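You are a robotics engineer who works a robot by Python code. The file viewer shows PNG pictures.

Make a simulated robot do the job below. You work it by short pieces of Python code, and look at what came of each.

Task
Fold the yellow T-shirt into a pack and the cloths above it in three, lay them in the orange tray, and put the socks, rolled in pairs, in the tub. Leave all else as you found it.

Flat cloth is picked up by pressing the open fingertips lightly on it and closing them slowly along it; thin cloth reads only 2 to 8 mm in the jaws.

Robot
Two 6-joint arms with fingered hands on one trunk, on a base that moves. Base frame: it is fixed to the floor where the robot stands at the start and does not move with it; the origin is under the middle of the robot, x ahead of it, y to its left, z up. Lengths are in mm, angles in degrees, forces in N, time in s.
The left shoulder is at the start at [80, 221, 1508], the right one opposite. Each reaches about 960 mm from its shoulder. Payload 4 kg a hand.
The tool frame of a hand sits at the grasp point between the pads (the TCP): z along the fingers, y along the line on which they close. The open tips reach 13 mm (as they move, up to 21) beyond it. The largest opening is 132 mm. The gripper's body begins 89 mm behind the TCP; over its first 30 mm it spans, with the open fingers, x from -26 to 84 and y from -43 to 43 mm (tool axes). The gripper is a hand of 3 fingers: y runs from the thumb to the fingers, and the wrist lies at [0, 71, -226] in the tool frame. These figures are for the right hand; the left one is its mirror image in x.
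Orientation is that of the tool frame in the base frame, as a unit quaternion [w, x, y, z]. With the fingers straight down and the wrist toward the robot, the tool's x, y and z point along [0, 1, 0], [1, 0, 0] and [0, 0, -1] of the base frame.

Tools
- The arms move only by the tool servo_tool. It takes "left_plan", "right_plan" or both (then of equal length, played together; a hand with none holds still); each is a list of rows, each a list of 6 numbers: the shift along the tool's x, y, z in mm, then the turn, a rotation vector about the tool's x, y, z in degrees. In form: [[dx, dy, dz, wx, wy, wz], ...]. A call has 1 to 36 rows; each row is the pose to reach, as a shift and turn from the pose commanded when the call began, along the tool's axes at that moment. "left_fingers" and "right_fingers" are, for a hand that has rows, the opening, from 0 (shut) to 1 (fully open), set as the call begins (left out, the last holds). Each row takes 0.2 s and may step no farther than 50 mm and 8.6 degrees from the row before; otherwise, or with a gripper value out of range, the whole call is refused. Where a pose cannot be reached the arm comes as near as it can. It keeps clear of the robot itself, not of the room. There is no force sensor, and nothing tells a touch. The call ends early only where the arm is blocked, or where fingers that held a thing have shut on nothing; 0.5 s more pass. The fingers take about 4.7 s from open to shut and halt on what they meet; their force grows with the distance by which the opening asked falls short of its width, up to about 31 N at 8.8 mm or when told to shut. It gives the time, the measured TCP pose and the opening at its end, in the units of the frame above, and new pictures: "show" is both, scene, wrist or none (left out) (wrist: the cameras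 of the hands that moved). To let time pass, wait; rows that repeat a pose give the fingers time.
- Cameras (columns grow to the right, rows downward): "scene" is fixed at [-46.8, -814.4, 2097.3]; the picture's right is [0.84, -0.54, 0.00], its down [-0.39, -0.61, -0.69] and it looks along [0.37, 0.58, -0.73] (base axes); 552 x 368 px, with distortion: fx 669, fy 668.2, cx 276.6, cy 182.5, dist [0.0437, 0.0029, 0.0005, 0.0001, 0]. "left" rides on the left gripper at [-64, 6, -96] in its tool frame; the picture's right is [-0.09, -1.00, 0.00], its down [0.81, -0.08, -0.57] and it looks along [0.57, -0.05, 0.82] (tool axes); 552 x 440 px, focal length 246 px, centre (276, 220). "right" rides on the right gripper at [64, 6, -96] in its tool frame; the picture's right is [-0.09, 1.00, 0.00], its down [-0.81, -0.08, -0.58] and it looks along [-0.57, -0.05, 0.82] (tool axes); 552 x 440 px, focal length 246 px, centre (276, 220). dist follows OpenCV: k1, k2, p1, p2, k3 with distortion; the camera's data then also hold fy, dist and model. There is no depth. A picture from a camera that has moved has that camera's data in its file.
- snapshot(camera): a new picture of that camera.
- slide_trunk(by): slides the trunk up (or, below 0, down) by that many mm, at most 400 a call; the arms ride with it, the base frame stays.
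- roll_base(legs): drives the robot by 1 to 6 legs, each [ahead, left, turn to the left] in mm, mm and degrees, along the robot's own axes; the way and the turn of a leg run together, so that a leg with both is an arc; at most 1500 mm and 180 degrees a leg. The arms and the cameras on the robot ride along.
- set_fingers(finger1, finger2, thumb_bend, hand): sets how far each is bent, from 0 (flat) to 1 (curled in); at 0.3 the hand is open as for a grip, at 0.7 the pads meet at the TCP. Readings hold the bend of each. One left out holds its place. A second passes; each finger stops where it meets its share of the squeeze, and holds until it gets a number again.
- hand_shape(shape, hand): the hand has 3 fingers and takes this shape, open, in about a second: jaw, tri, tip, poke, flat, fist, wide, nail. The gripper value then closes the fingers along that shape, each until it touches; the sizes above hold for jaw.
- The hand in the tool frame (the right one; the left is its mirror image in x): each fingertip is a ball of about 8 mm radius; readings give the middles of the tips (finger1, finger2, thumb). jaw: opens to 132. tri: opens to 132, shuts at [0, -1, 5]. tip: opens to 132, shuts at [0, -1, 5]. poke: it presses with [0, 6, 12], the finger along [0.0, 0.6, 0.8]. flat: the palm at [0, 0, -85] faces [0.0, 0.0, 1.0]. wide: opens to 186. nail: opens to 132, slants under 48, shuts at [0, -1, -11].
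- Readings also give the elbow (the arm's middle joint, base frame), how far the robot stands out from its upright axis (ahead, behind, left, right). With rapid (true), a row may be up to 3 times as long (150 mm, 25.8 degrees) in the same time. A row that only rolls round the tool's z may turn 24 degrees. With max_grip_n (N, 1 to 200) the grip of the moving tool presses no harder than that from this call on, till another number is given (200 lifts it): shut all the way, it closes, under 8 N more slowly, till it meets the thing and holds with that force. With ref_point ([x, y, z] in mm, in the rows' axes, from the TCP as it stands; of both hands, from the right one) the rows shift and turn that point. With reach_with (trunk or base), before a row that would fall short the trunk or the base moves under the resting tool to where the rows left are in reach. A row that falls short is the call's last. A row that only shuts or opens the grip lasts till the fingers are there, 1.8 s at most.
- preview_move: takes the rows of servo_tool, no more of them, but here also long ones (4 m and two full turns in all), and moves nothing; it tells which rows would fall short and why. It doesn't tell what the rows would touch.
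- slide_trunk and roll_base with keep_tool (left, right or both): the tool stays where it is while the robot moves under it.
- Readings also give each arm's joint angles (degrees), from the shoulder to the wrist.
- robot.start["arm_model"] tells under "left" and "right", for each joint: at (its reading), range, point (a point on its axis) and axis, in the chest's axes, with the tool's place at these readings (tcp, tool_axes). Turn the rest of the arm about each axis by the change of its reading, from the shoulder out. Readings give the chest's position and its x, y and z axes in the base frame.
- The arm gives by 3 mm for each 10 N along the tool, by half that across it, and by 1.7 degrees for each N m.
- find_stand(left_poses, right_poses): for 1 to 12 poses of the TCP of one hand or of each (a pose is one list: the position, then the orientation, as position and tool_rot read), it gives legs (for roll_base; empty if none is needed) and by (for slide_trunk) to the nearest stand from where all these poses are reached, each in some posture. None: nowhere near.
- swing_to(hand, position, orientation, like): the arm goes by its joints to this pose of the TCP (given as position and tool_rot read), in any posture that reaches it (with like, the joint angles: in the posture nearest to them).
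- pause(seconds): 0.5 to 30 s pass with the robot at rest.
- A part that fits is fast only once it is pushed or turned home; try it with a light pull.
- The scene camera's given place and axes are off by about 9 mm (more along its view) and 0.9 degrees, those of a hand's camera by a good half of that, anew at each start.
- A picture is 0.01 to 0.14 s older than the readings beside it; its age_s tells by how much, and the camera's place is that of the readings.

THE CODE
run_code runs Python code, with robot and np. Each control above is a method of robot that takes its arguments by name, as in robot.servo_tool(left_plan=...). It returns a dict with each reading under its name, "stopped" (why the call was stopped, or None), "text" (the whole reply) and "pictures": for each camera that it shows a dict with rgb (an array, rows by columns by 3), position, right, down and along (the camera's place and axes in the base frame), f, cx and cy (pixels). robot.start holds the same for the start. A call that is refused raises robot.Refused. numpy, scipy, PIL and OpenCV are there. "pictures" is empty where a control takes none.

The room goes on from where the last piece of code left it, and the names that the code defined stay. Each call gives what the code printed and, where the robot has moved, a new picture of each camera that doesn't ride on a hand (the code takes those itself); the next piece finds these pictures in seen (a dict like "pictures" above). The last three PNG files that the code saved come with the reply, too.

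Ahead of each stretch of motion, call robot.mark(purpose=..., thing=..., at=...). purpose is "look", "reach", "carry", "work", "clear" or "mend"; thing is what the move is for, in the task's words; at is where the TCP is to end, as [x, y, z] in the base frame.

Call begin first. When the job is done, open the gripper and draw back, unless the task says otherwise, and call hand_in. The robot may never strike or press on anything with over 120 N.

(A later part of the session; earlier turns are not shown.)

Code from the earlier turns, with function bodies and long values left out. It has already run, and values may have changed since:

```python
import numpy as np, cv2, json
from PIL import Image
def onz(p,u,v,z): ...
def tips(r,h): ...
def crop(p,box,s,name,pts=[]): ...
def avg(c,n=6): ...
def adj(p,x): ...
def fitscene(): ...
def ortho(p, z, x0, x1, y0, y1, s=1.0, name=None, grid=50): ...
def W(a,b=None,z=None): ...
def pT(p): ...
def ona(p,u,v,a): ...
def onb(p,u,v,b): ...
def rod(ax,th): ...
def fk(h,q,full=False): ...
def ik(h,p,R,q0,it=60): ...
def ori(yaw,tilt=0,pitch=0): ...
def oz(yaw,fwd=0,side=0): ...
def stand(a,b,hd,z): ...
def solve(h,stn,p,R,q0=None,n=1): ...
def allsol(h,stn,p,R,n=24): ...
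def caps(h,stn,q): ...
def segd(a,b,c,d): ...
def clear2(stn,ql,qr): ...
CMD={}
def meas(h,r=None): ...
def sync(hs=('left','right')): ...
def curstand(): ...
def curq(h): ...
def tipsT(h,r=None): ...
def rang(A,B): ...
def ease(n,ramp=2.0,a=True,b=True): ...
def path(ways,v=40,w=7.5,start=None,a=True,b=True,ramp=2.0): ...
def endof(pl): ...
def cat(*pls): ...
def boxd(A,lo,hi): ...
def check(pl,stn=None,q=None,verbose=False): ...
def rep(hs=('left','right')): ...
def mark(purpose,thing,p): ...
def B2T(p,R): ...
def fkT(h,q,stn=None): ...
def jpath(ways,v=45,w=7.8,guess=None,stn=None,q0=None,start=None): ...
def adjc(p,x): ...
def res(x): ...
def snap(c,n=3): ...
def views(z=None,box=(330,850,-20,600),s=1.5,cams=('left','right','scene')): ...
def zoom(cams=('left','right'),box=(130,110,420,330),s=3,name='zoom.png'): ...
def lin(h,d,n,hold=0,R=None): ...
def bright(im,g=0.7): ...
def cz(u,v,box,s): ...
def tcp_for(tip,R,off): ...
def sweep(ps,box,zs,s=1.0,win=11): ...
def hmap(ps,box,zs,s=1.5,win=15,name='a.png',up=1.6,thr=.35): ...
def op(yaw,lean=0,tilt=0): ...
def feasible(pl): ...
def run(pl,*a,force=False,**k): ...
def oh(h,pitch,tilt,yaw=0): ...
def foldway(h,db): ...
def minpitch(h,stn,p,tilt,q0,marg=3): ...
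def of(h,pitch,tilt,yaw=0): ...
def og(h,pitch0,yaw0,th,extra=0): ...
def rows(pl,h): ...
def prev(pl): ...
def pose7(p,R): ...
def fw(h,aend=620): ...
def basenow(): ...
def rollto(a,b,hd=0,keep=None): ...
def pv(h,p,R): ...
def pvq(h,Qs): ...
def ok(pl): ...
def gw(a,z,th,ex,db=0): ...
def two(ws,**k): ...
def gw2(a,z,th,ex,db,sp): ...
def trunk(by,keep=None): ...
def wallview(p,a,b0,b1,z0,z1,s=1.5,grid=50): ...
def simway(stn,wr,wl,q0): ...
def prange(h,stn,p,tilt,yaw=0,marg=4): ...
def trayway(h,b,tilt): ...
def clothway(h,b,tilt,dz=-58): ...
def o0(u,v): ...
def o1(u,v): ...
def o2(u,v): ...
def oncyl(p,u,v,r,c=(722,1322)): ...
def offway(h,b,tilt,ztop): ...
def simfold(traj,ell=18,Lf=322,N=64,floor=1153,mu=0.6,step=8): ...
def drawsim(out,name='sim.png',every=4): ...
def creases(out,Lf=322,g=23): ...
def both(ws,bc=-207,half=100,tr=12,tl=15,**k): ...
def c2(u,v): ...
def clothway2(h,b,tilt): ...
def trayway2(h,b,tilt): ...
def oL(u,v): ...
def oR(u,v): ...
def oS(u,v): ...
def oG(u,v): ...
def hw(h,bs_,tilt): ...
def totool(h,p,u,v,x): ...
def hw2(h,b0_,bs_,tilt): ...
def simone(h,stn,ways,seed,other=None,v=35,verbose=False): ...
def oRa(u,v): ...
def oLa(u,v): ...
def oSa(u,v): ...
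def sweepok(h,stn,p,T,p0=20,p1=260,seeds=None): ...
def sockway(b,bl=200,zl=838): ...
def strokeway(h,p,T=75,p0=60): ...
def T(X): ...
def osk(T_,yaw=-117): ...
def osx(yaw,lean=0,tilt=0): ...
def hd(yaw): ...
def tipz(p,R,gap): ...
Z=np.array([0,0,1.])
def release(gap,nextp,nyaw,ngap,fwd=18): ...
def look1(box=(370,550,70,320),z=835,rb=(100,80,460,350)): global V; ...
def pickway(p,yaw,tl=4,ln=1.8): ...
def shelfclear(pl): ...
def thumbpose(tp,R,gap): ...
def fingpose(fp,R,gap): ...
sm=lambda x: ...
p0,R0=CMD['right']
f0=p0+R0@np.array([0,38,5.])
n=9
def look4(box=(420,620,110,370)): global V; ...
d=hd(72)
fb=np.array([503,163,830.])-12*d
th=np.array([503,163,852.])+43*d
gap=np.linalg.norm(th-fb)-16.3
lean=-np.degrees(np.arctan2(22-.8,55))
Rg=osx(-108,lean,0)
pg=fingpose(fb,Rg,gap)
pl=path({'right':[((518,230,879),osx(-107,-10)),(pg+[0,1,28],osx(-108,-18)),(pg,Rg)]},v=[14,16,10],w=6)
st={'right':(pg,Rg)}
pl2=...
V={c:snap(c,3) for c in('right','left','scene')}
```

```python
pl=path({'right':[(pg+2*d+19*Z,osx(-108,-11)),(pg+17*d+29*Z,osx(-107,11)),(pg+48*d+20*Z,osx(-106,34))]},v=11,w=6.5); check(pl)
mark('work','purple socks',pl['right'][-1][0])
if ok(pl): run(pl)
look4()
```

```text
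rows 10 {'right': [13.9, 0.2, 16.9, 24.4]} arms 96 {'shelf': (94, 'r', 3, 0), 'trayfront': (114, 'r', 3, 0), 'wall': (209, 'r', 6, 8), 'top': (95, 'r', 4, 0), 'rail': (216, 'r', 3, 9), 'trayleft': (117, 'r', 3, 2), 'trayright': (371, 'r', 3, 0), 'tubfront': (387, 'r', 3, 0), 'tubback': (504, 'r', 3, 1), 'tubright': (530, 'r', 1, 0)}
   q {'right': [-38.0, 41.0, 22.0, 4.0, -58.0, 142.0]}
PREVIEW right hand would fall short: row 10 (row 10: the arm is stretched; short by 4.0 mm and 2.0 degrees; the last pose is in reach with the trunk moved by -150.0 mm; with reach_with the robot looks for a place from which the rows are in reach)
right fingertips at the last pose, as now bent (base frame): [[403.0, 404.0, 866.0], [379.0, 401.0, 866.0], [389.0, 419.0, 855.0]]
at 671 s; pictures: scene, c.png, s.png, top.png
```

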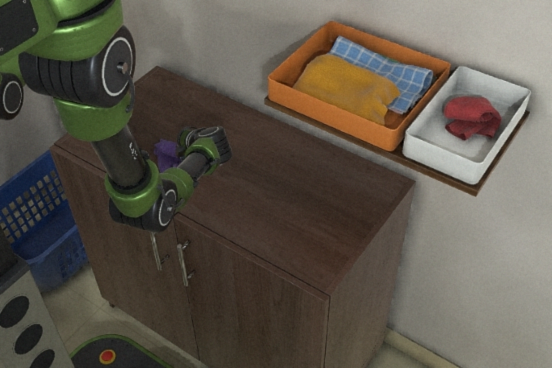

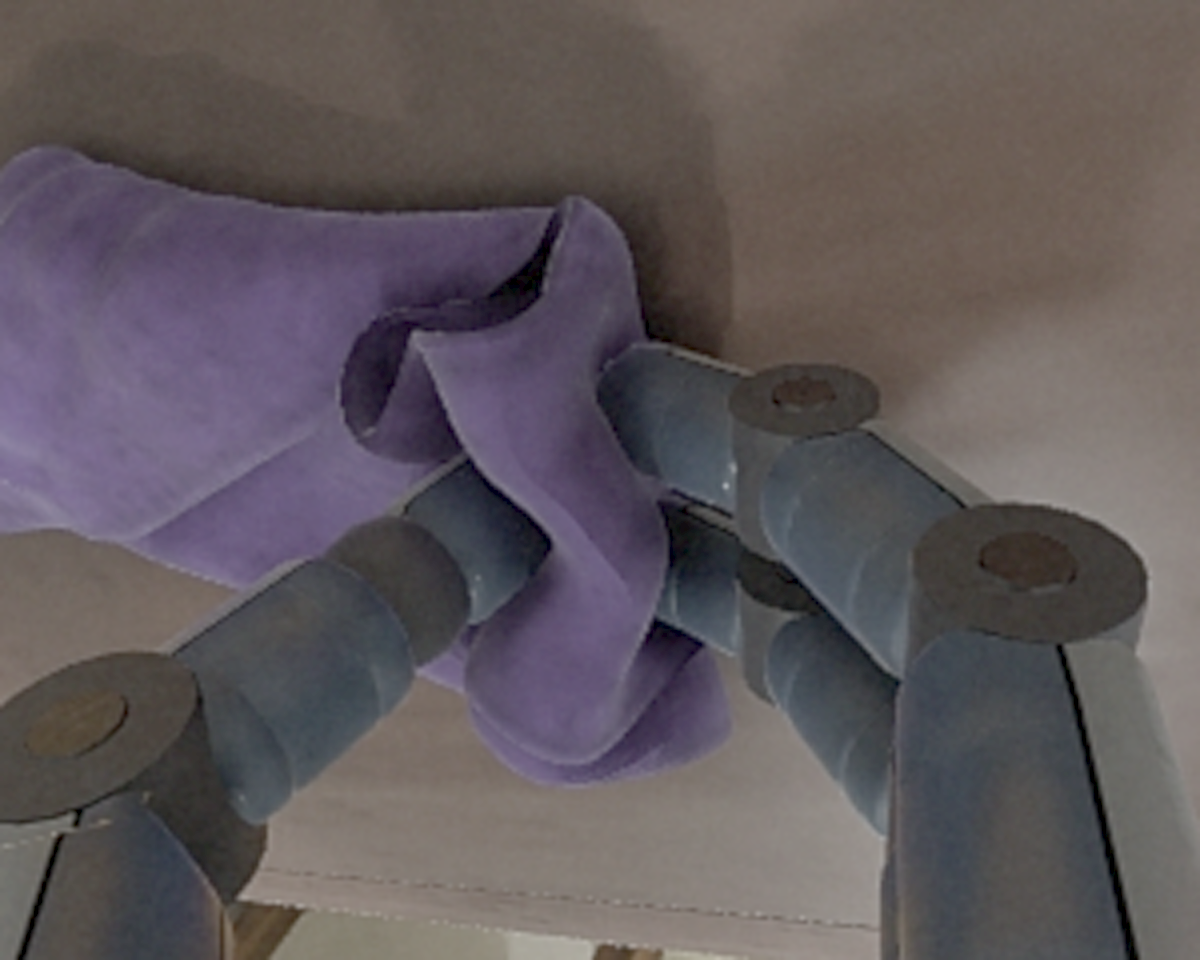

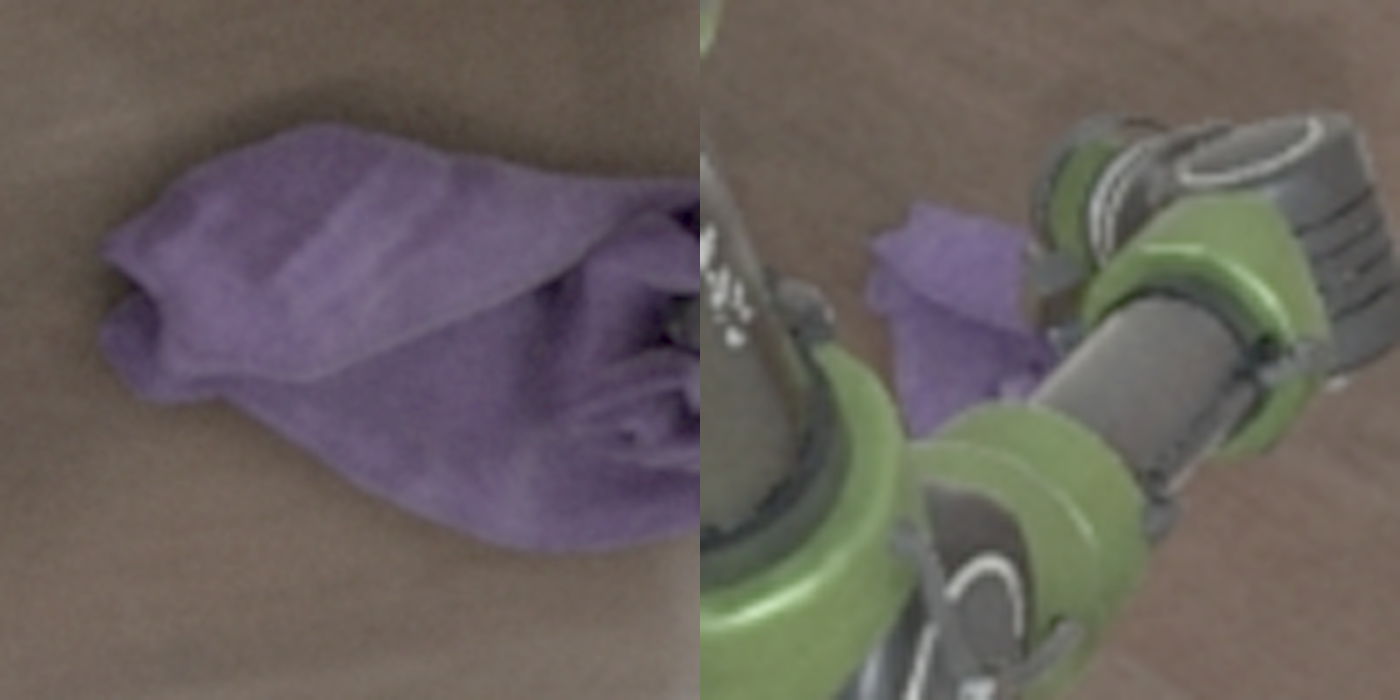

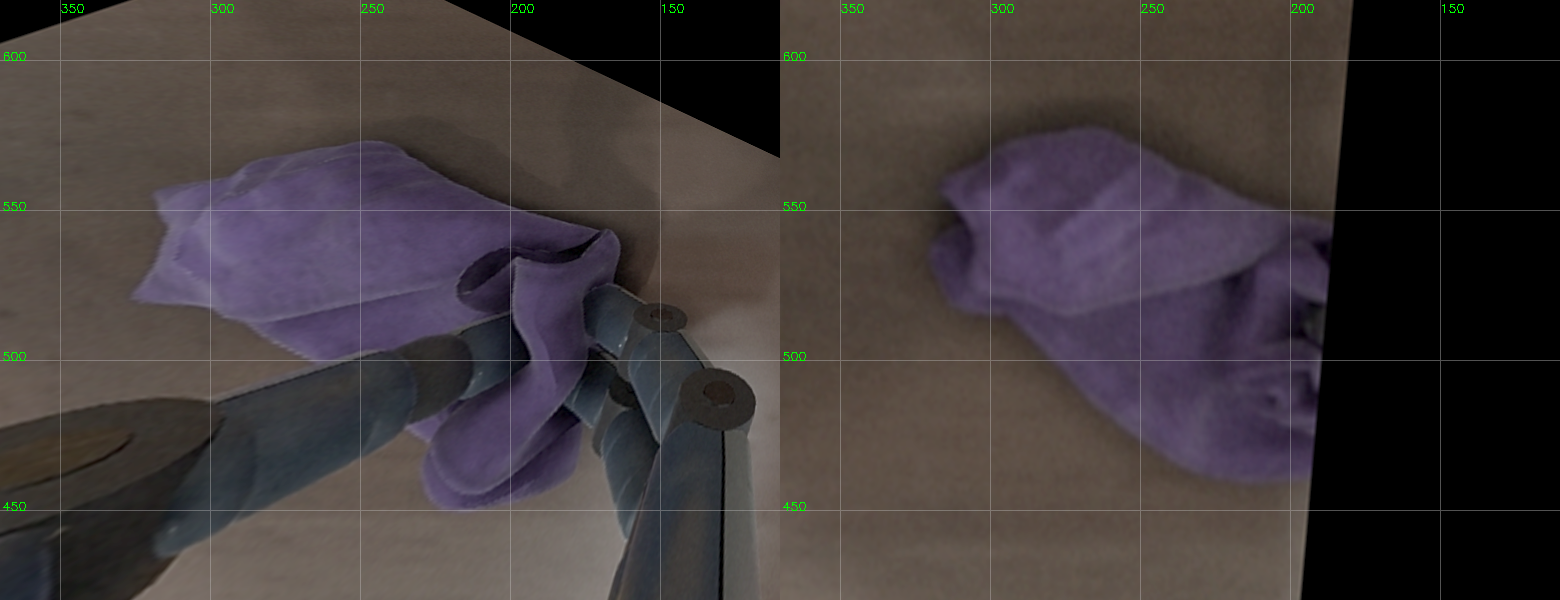

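```python
pl=path({'right':[(pg-16*d+15*Z,osx(-108,-12)),(pg-14*d+29*Z,osx(-107,10)),(pg+24*d+20*Z,osx(-106,32))]},v=11,w=6.5); check(pl)
mark('work','purple socks',pl['right'][-1][0])
if ok(pl): run(pl)
look4(box=(420,620,90,350))
```

```text
rows 11 {'right': [0.0, 0.0, 29.8, 12.6]} arms 120 {'shelf': (85, 'r', 3, 3), 'trayfront': (105, 'r', 3, 3), 'wall': (215, 'r', 6, 10), 'top': (92, 'r', 4, 0), 'rail': (222, 'r', 3, 9), 'trayleft': (108, 'r', 3, 3), 'trayright': (364, 'r', 3, 1), 'tubfront': (379, 'r', 3, 1), 'tubback': (497, 'r', 3, 1), 'tubright': (527, 'r', 3, 1)}
   q {'right': [-36.0, 35.0, 32.0, 6.0, -61.0, 140.0]}
t 673.8 right [514.7 199.1 866. ] err [0.1 0.2 0.7] 0.2 gap 0.3 tips [[12.4, 8.1, 6.3], [-12.0, 7.5, 6.3], [-0.5, -10.5, 4.3]] tipz [864.9 864.6 856.8]
at 675 s; pictures: scene, c.png, s.png, top.png
```

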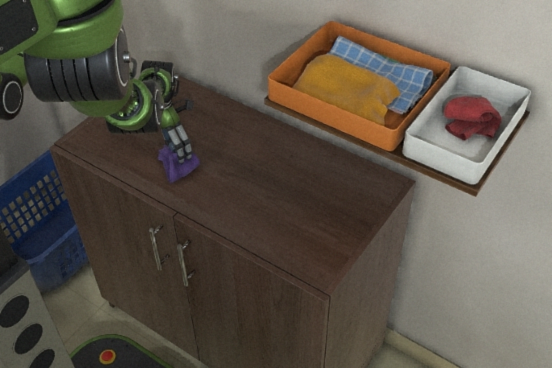

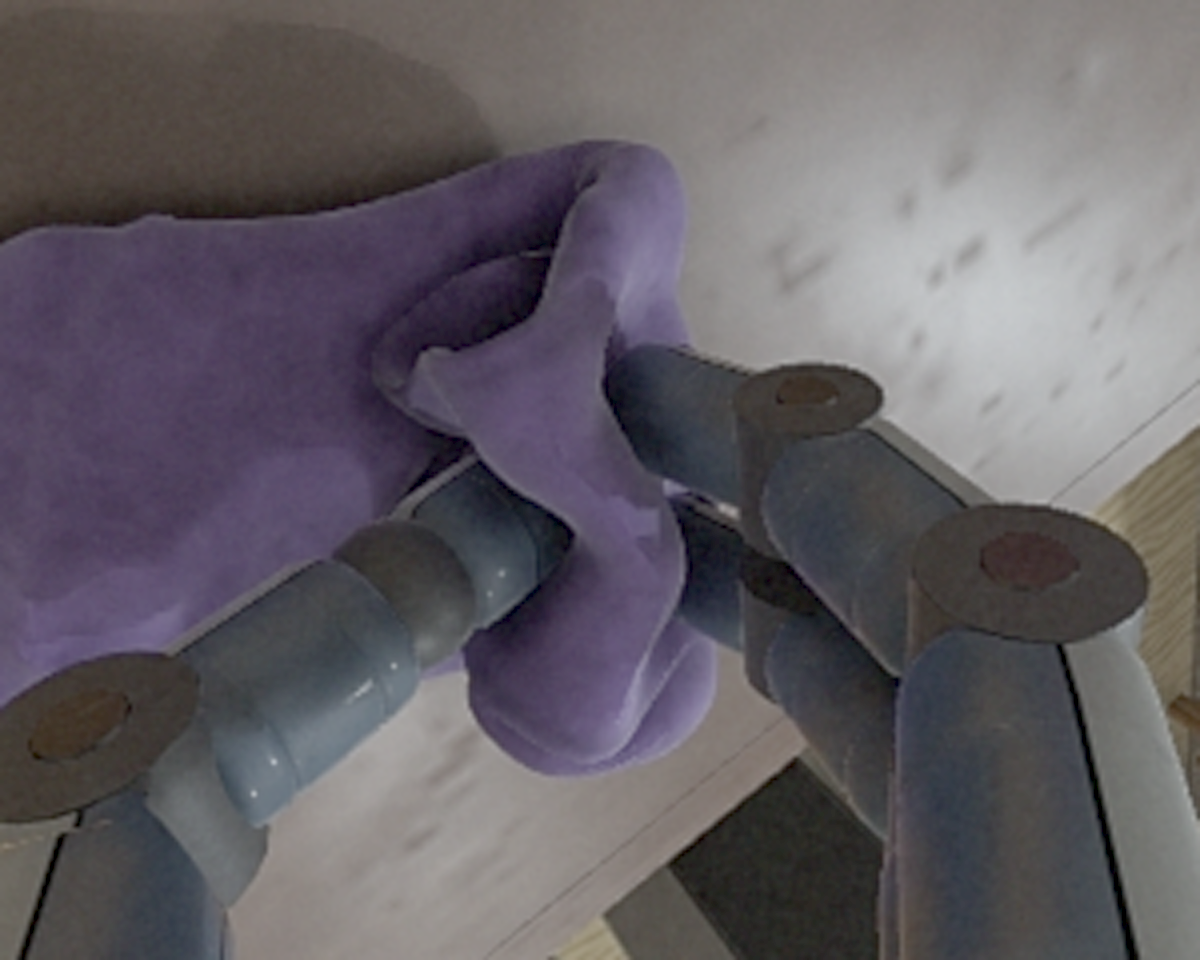

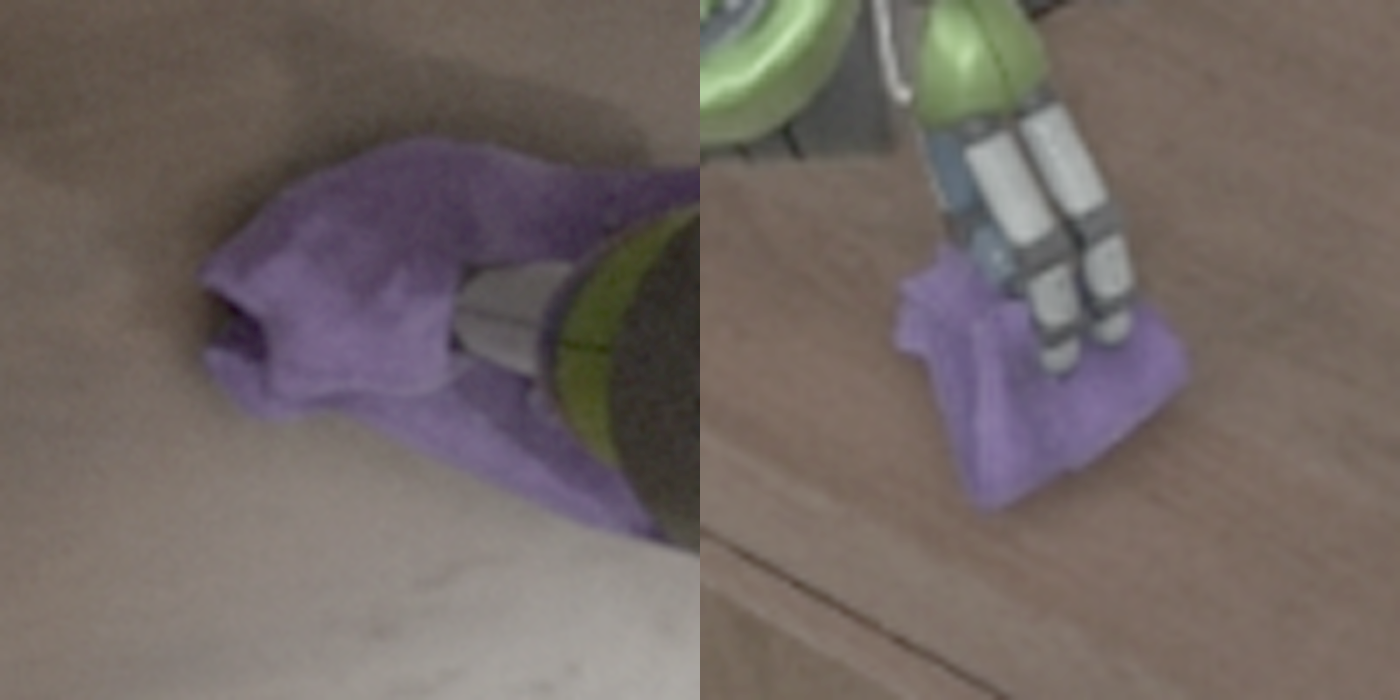

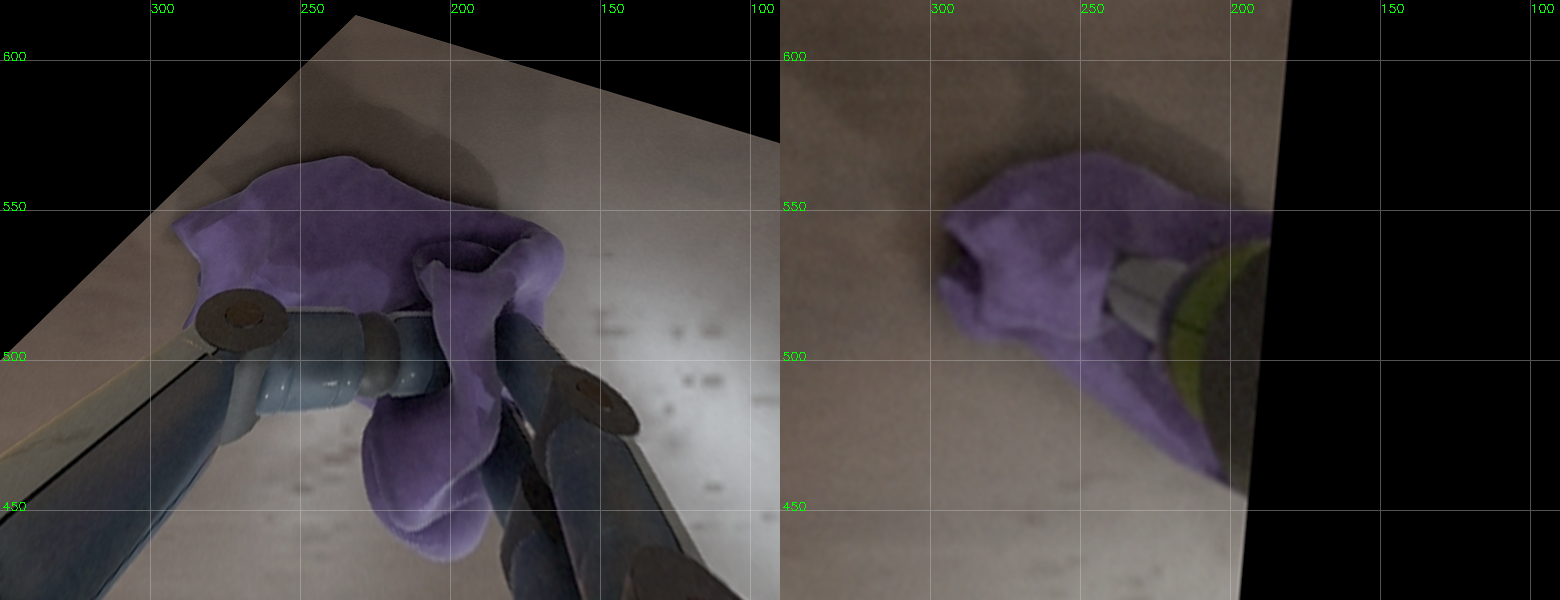

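```python
p0,R0=CMD['right']; d=hd(76)
mark('work','purple socks',p0+55*d)
run({'right':lin('right',[0,0,0],1,0)},fr=14/132)
f0=p0+R0@np.array([0,15,5.]); n=12; pl=[]; print(f0)
for i in range(1,n+1):
    g=min(60,14+28*max(0,.2*i-.1)); u=sm(i/n)
    fp=f0+42*u*d+Z*(4*sm(i/3)-11*sm((i-5)/7))
    tz=854+2*sm(i/2)+8*sm((i-4)/6); lean=np.clip(np.degrees(np.arcsin((fp[2]-tz+.8)/(g+16.3))),-6,32-2.5*i)
    R=osx(-106+3*u,lean,0)
    pl.append((fingpose(fp,R,g),R))
pl={'right':pl}; print([tipz(*x,min(60,14+28*(.2*i+.1)))[[0,2]][:,1:].round().tolist() for i,x in enumerate(pl['right'])]); check(pl)
if ok(pl): run(pl,fr=60/132,max_grip_n=20)
look4(box=(420,620,90,350))
```

```text
t 676.3 right [514.9 199.4 865.8] err [0.2 0.5 0.5] 0.2 gap 12.8 tips [[11.8, 10.9, 4.1], [-12.5, 10.8, 3.3], [-0.1, -11.7, 1.6]] tipz [868.  868.7 858.3]
[510.4 184.1 869. ]
[[[182.0, 870.0], [213.0, 855.0]], [[184.0, 872.0], [221.0, 856.0]], [[187.0, 873.0], [230.0, 856.0]], [[191.0, 873.0], [240.0, 856.0]], [[196.0, 873.0], [251.0, 857.0]], [[201.0, 872.0], [262.0, 858.0]], [[207.0, 871.0], [274.0, 860.0]], [[211.0, 869.0], [284.0, 862.0]], [[216.0, 866.0], [293.0, 864.0]], [[219.0, 864.0], [296.0, 864.0]], [[221.0, 863.0], [299.0, 864.0]], [[222.0, 862.0], [299.0, 864.0]]]
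rows 12 {'right': [0.0, 0.0, 33.5, 5.0]} arms 129 {'shelf': (172, 'r', 2, 11), 'trayfront': (183, 'r', 2, 11), 'wall': (214, 'r', 6, 4), 'top': (103, 'r', 4, 0), 'rail': (221, 'r', 3, 1), 'trayleft': (186, 'r', 2, 11), 'trayright': (426, 'r', 1, 11), 'tubfront': (439, 'r', 1, 11), 'tubback': (575, 'r', 3, 11), 'tubright': (572, 'r', 1, 11)}
   q {'right': [-32.0, 21.0, 55.0, 37.0, -51.0, 118.0]}
t 679.5 right [528.6 261.7 868.8] err [-0.5 -0.1  1.2] 0.3 gap 59.8 tips [[12.1, 36.6, 6.1], [-12.0, 37.4, 5.2], [-0.4, -39.4, 3.9]] tipz [862.1 863.  865.5]
at 680 s; pictures: scene, c.png, s.png, top.png
```

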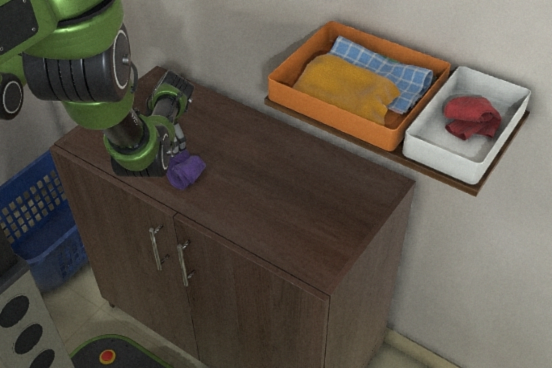

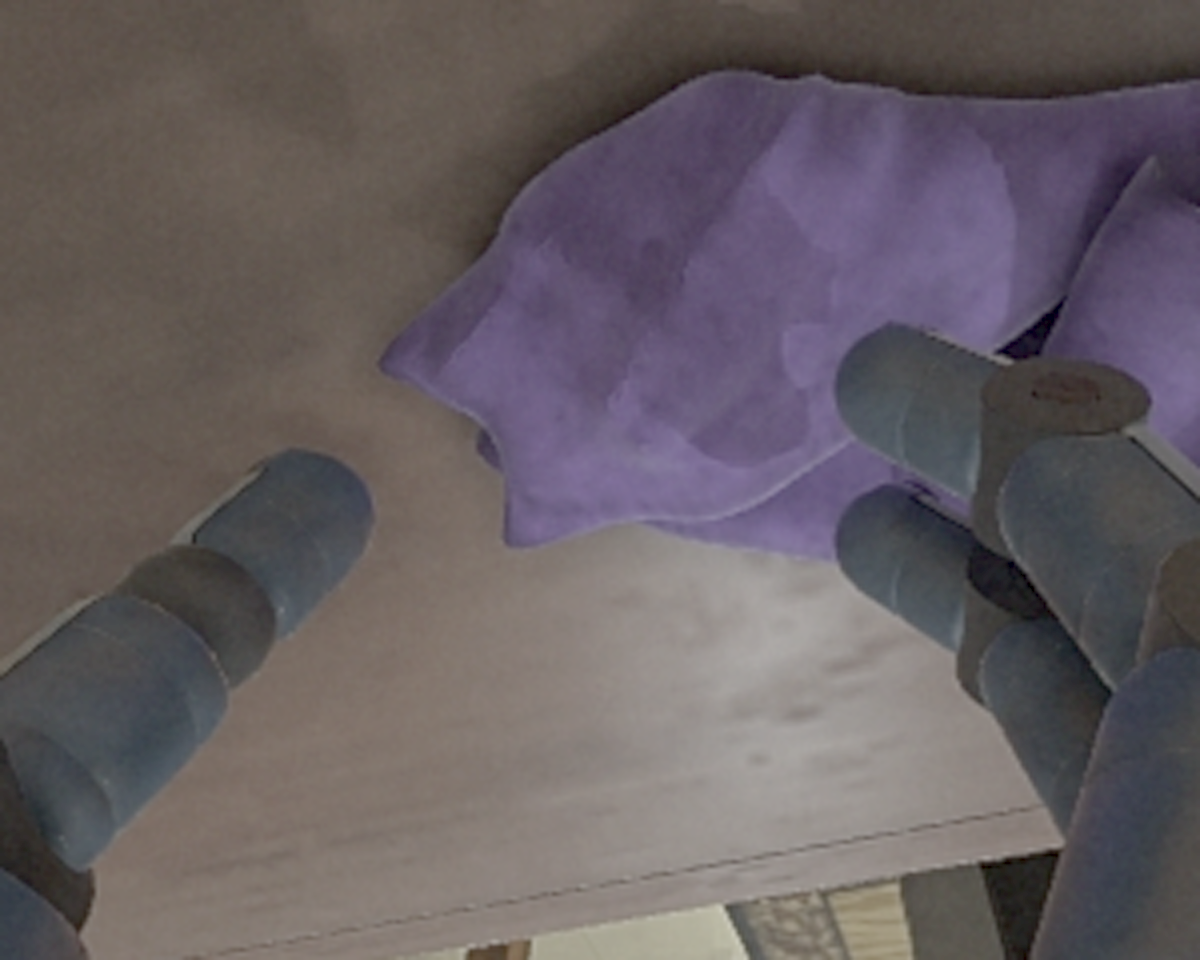

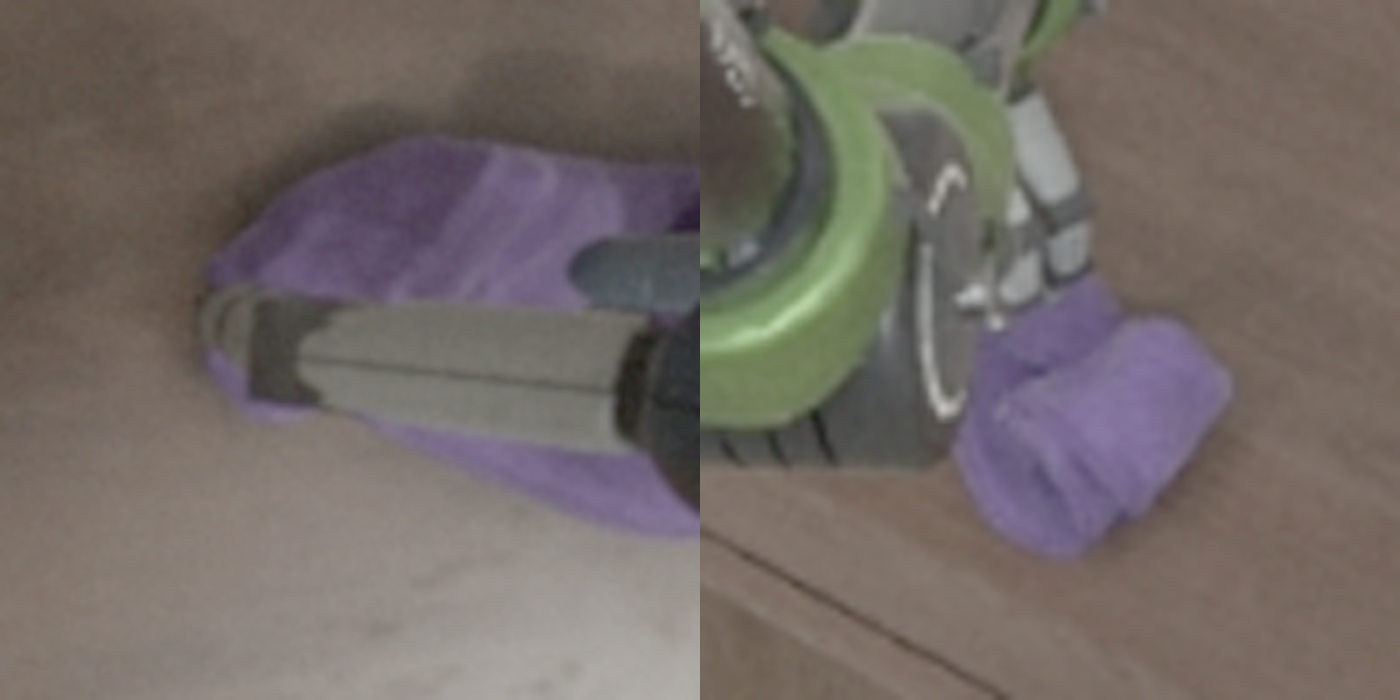

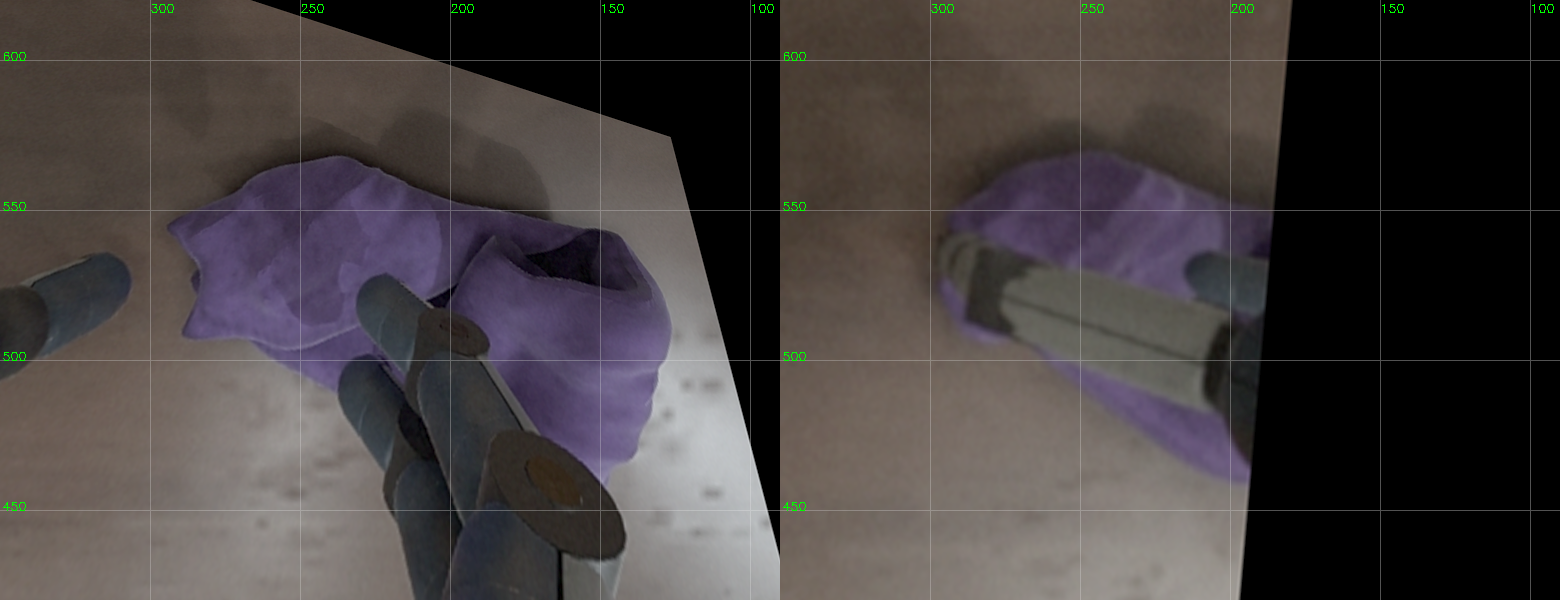

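```python
print([onz(V['scene'],*cz(u-700,v,(130,110),7),834).round() for u,v in[(1230,385),(1170,470),(1100,550)]])
d=hd(75); rc=np.array([498,131,0.]); fb=rc-12*d+830*Z; th=rc+35*d+853*Z
gap=np.linalg.norm(th-fb)-16.3; lean=-np.degrees(np.arctan2(23-.8,47)); Rg=osx(-105,lean,0); pg=fingpose(fb,Rg,gap); print(gap,lean,pg,tipz(pg,Rg,gap))
pl=path({'right':[((520,225,888),osx(-104,-6)),((504,160,894),osx(-105,-17)),(pg+[0,-1,30],osx(-105,-22))]},v=[18,20,12],w=6); check(pl); print(shelfclear(pl))
mark('mend','purple socks',pg)
if ok(pl): run(pl,fr=38/132)
look4(box=(420,620,70,330))
```

```text
[array([548., 151., 834.]), array([501., 141., 834.]), array([455., 137., 834.])]
36.025901807804516 -25.283259664695187 [500.4 140.1 845.6] [[506.5 116.3 830. ]
 [483.3 122.5 830. ]
 [507.1 164.9 853.3]]
rows 10 {'right': [0.0, 0.0, 52.8, 5.5]} arms 168 {'shelf': (57, 'r', 3, 9), 'trayfront': (75, 'r', 3, 8), 'wall': (216, 'r', 6, 0), 'top': (117, 'r', 4, 9), 'rail': (235, 'r', 3, 1), 'trayleft': (79, 'r', 3, 8), 'trayright': (323, 'r', 3, 9), 'tubfront': (338, 'r', 3, 9), 'tubback': (468, 'r', 3, 9), 'tubright': (485, 'r', 3, 9)}
   q {'right': [-10.0, 2.0, 75.0, 65.0, -62.0, 90.0]}
57
t 682.0 right [500.3 138.7 876.8] err [-0.1 -0.3  1.2] 0.1 gap 37.4 tips [[12.1, 26.7, 4.5], [-12.7, 27.0, 5.3], [-0.7, -27.8, 2.9]] tipz [862.6 861.8 884.5]
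at 682 s; pictures: scene, c.png, s.png, top.png
```

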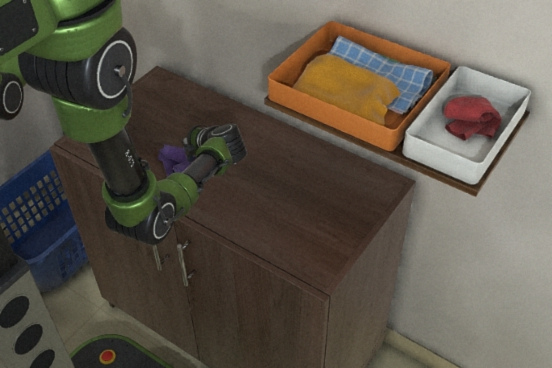

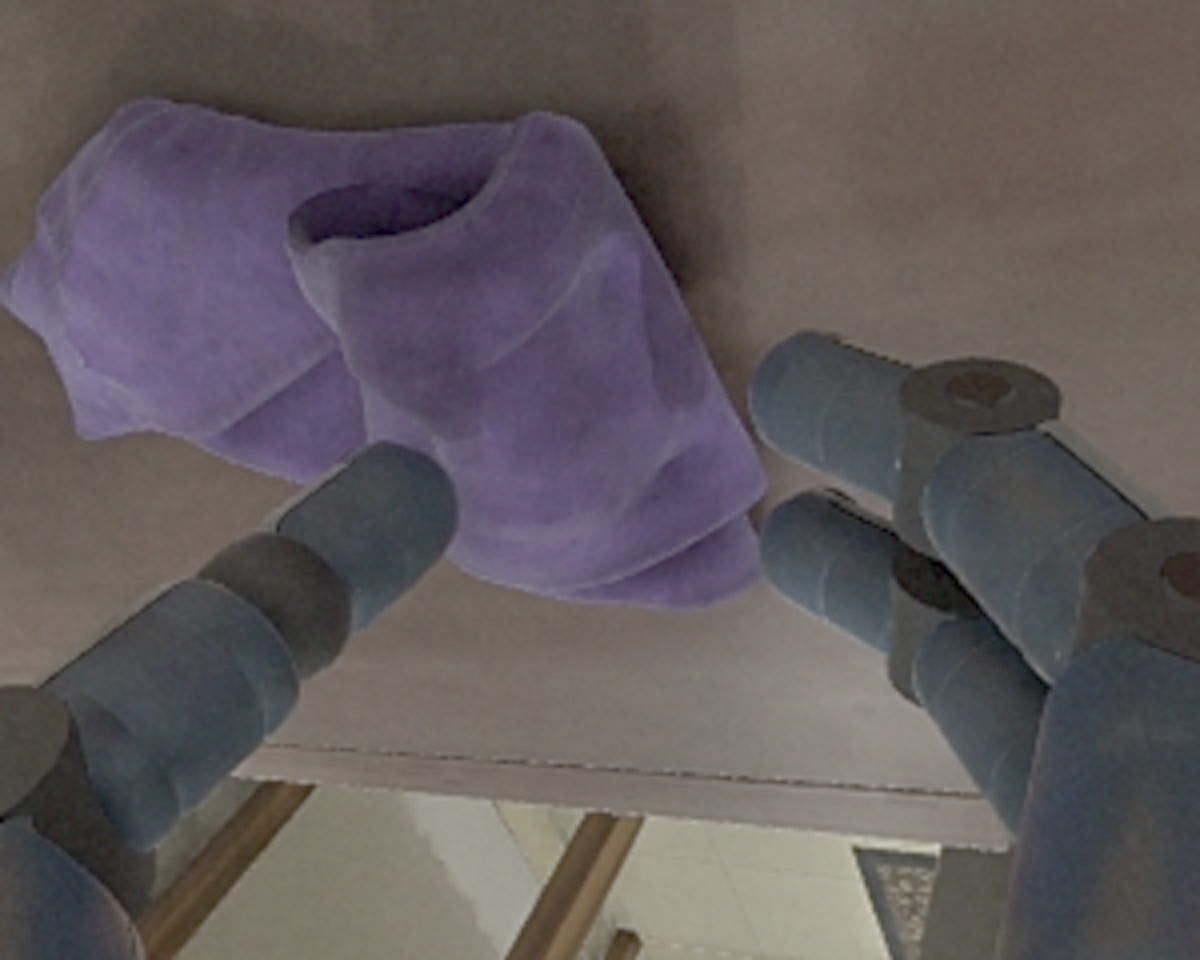

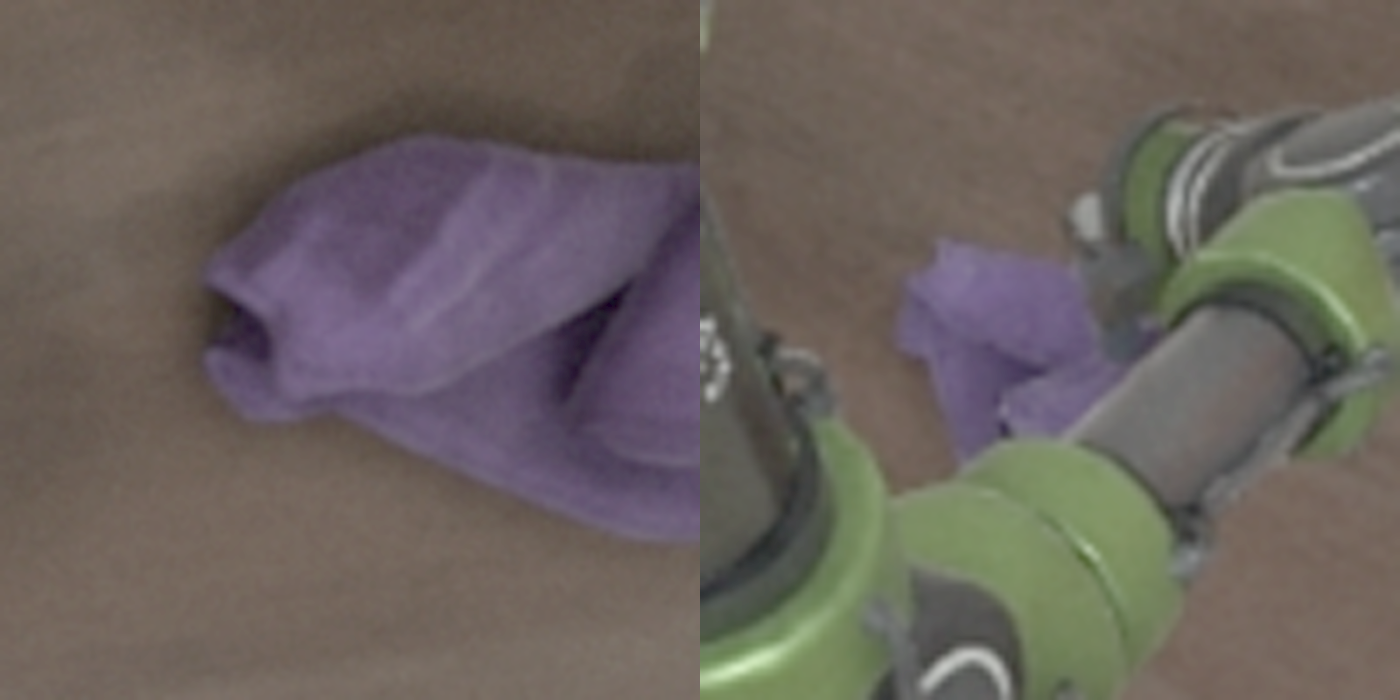

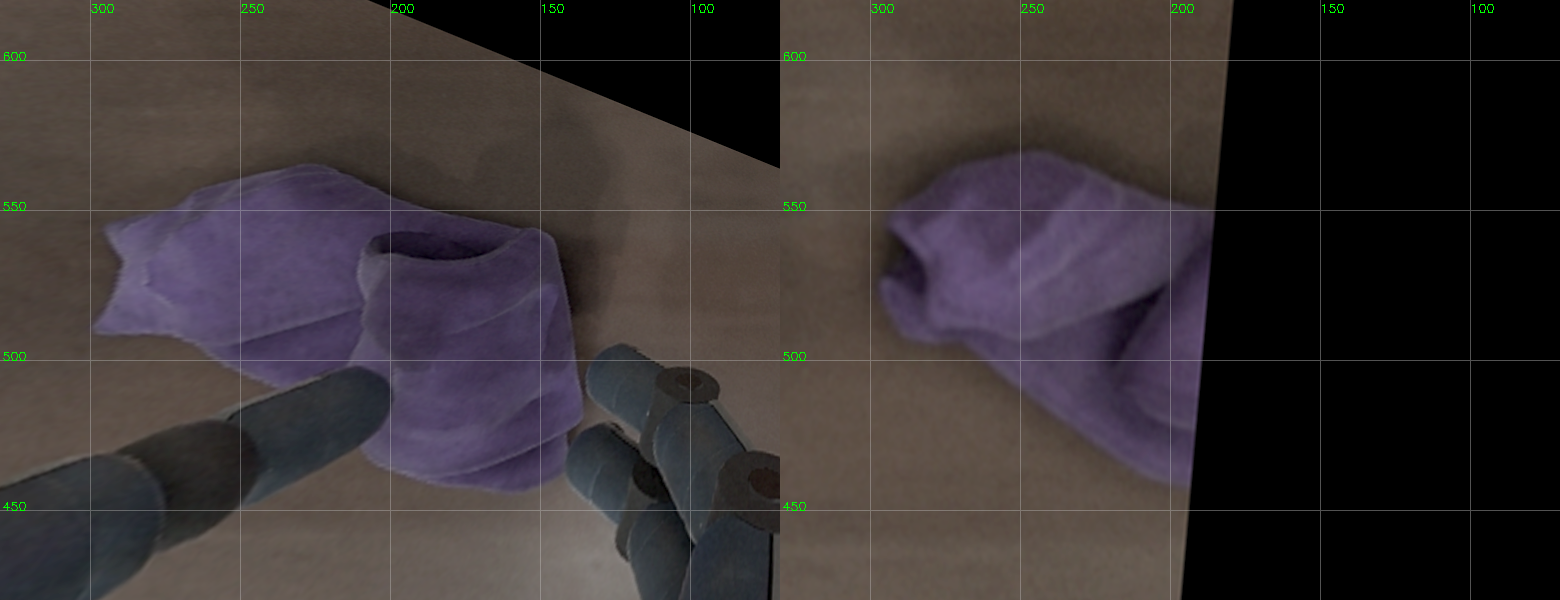

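```python
d=hd(78); rc=np.array([503,139,0.]); fb=rc-12*d+829.8*Z
Rg=osx(-102,-27,0); pg=fingpose(fb,Rg,37.4); print(pg,tipz(pg,Rg,37.4))
pl=path({'right':[(pg+[0,-3,12],osx(-103,-25)),(pg,Rg)]},v=[12,8],w=6); check(pl)
mark('reach','purple socks',pg)
if ok(pl): run(pl)
mark('work','purple socks',pg)
run({'right':lin('right',[0,0,0],1,0)},fr=0,max_grip_n=20)
look4(box=(420,620,70,330))
```

```text
[505.  148.3 846.4] [[512.2 124.8 829.8]
 [488.8 129.8 829.8]
 [510.4 173.8 855.2]]
rows 5 {'right': [0.0, 0.0, 51.4, 4.0]} arms 322 {'shelf': (57, 'r', 3, 0), 'trayfront': (77, 'r', 3, 0), 'wall': (247, 'r', 6, 2), 'top': (84, 'r', 4, 4), 'rail': (287, 'r', 3, 0), 'trayleft': (81, 'r', 3, 0), 'trayright': (324, 'r', 3, 0), 'tubfront': (339, 'r', 3, 0), 'tubback': (462, 'r', 3, 4), 'tubright': (485, 'r', 3, 0)}
   q {'right': [-9.0, 7.0, 62.0, 74.0, -64.0, 76.0]}
t 683.8 right [504.9 148.1 847.5] err [-0.1 -0.2  1.1] 0.2 gap 37.4 tips [[12.1, 26.7, 4.5], [-12.7, 27.0, 5.3], [-0.7, -27.8, 2.9]] tipz [831.4 830.6 857.5]
t 686.2 right [505.2 148.9 847.4] err [0.2 0.6 1. ] 0.2 gap 0.0 tips [[12.6, 6.0, 5.8], [-12.2, 5.9, 5.4], [-0.1, -11.3, 5.8]] tipz [839.5 839.9 847.3]
at 687 s; pictures: scene, c.png, s.png, top.png
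```

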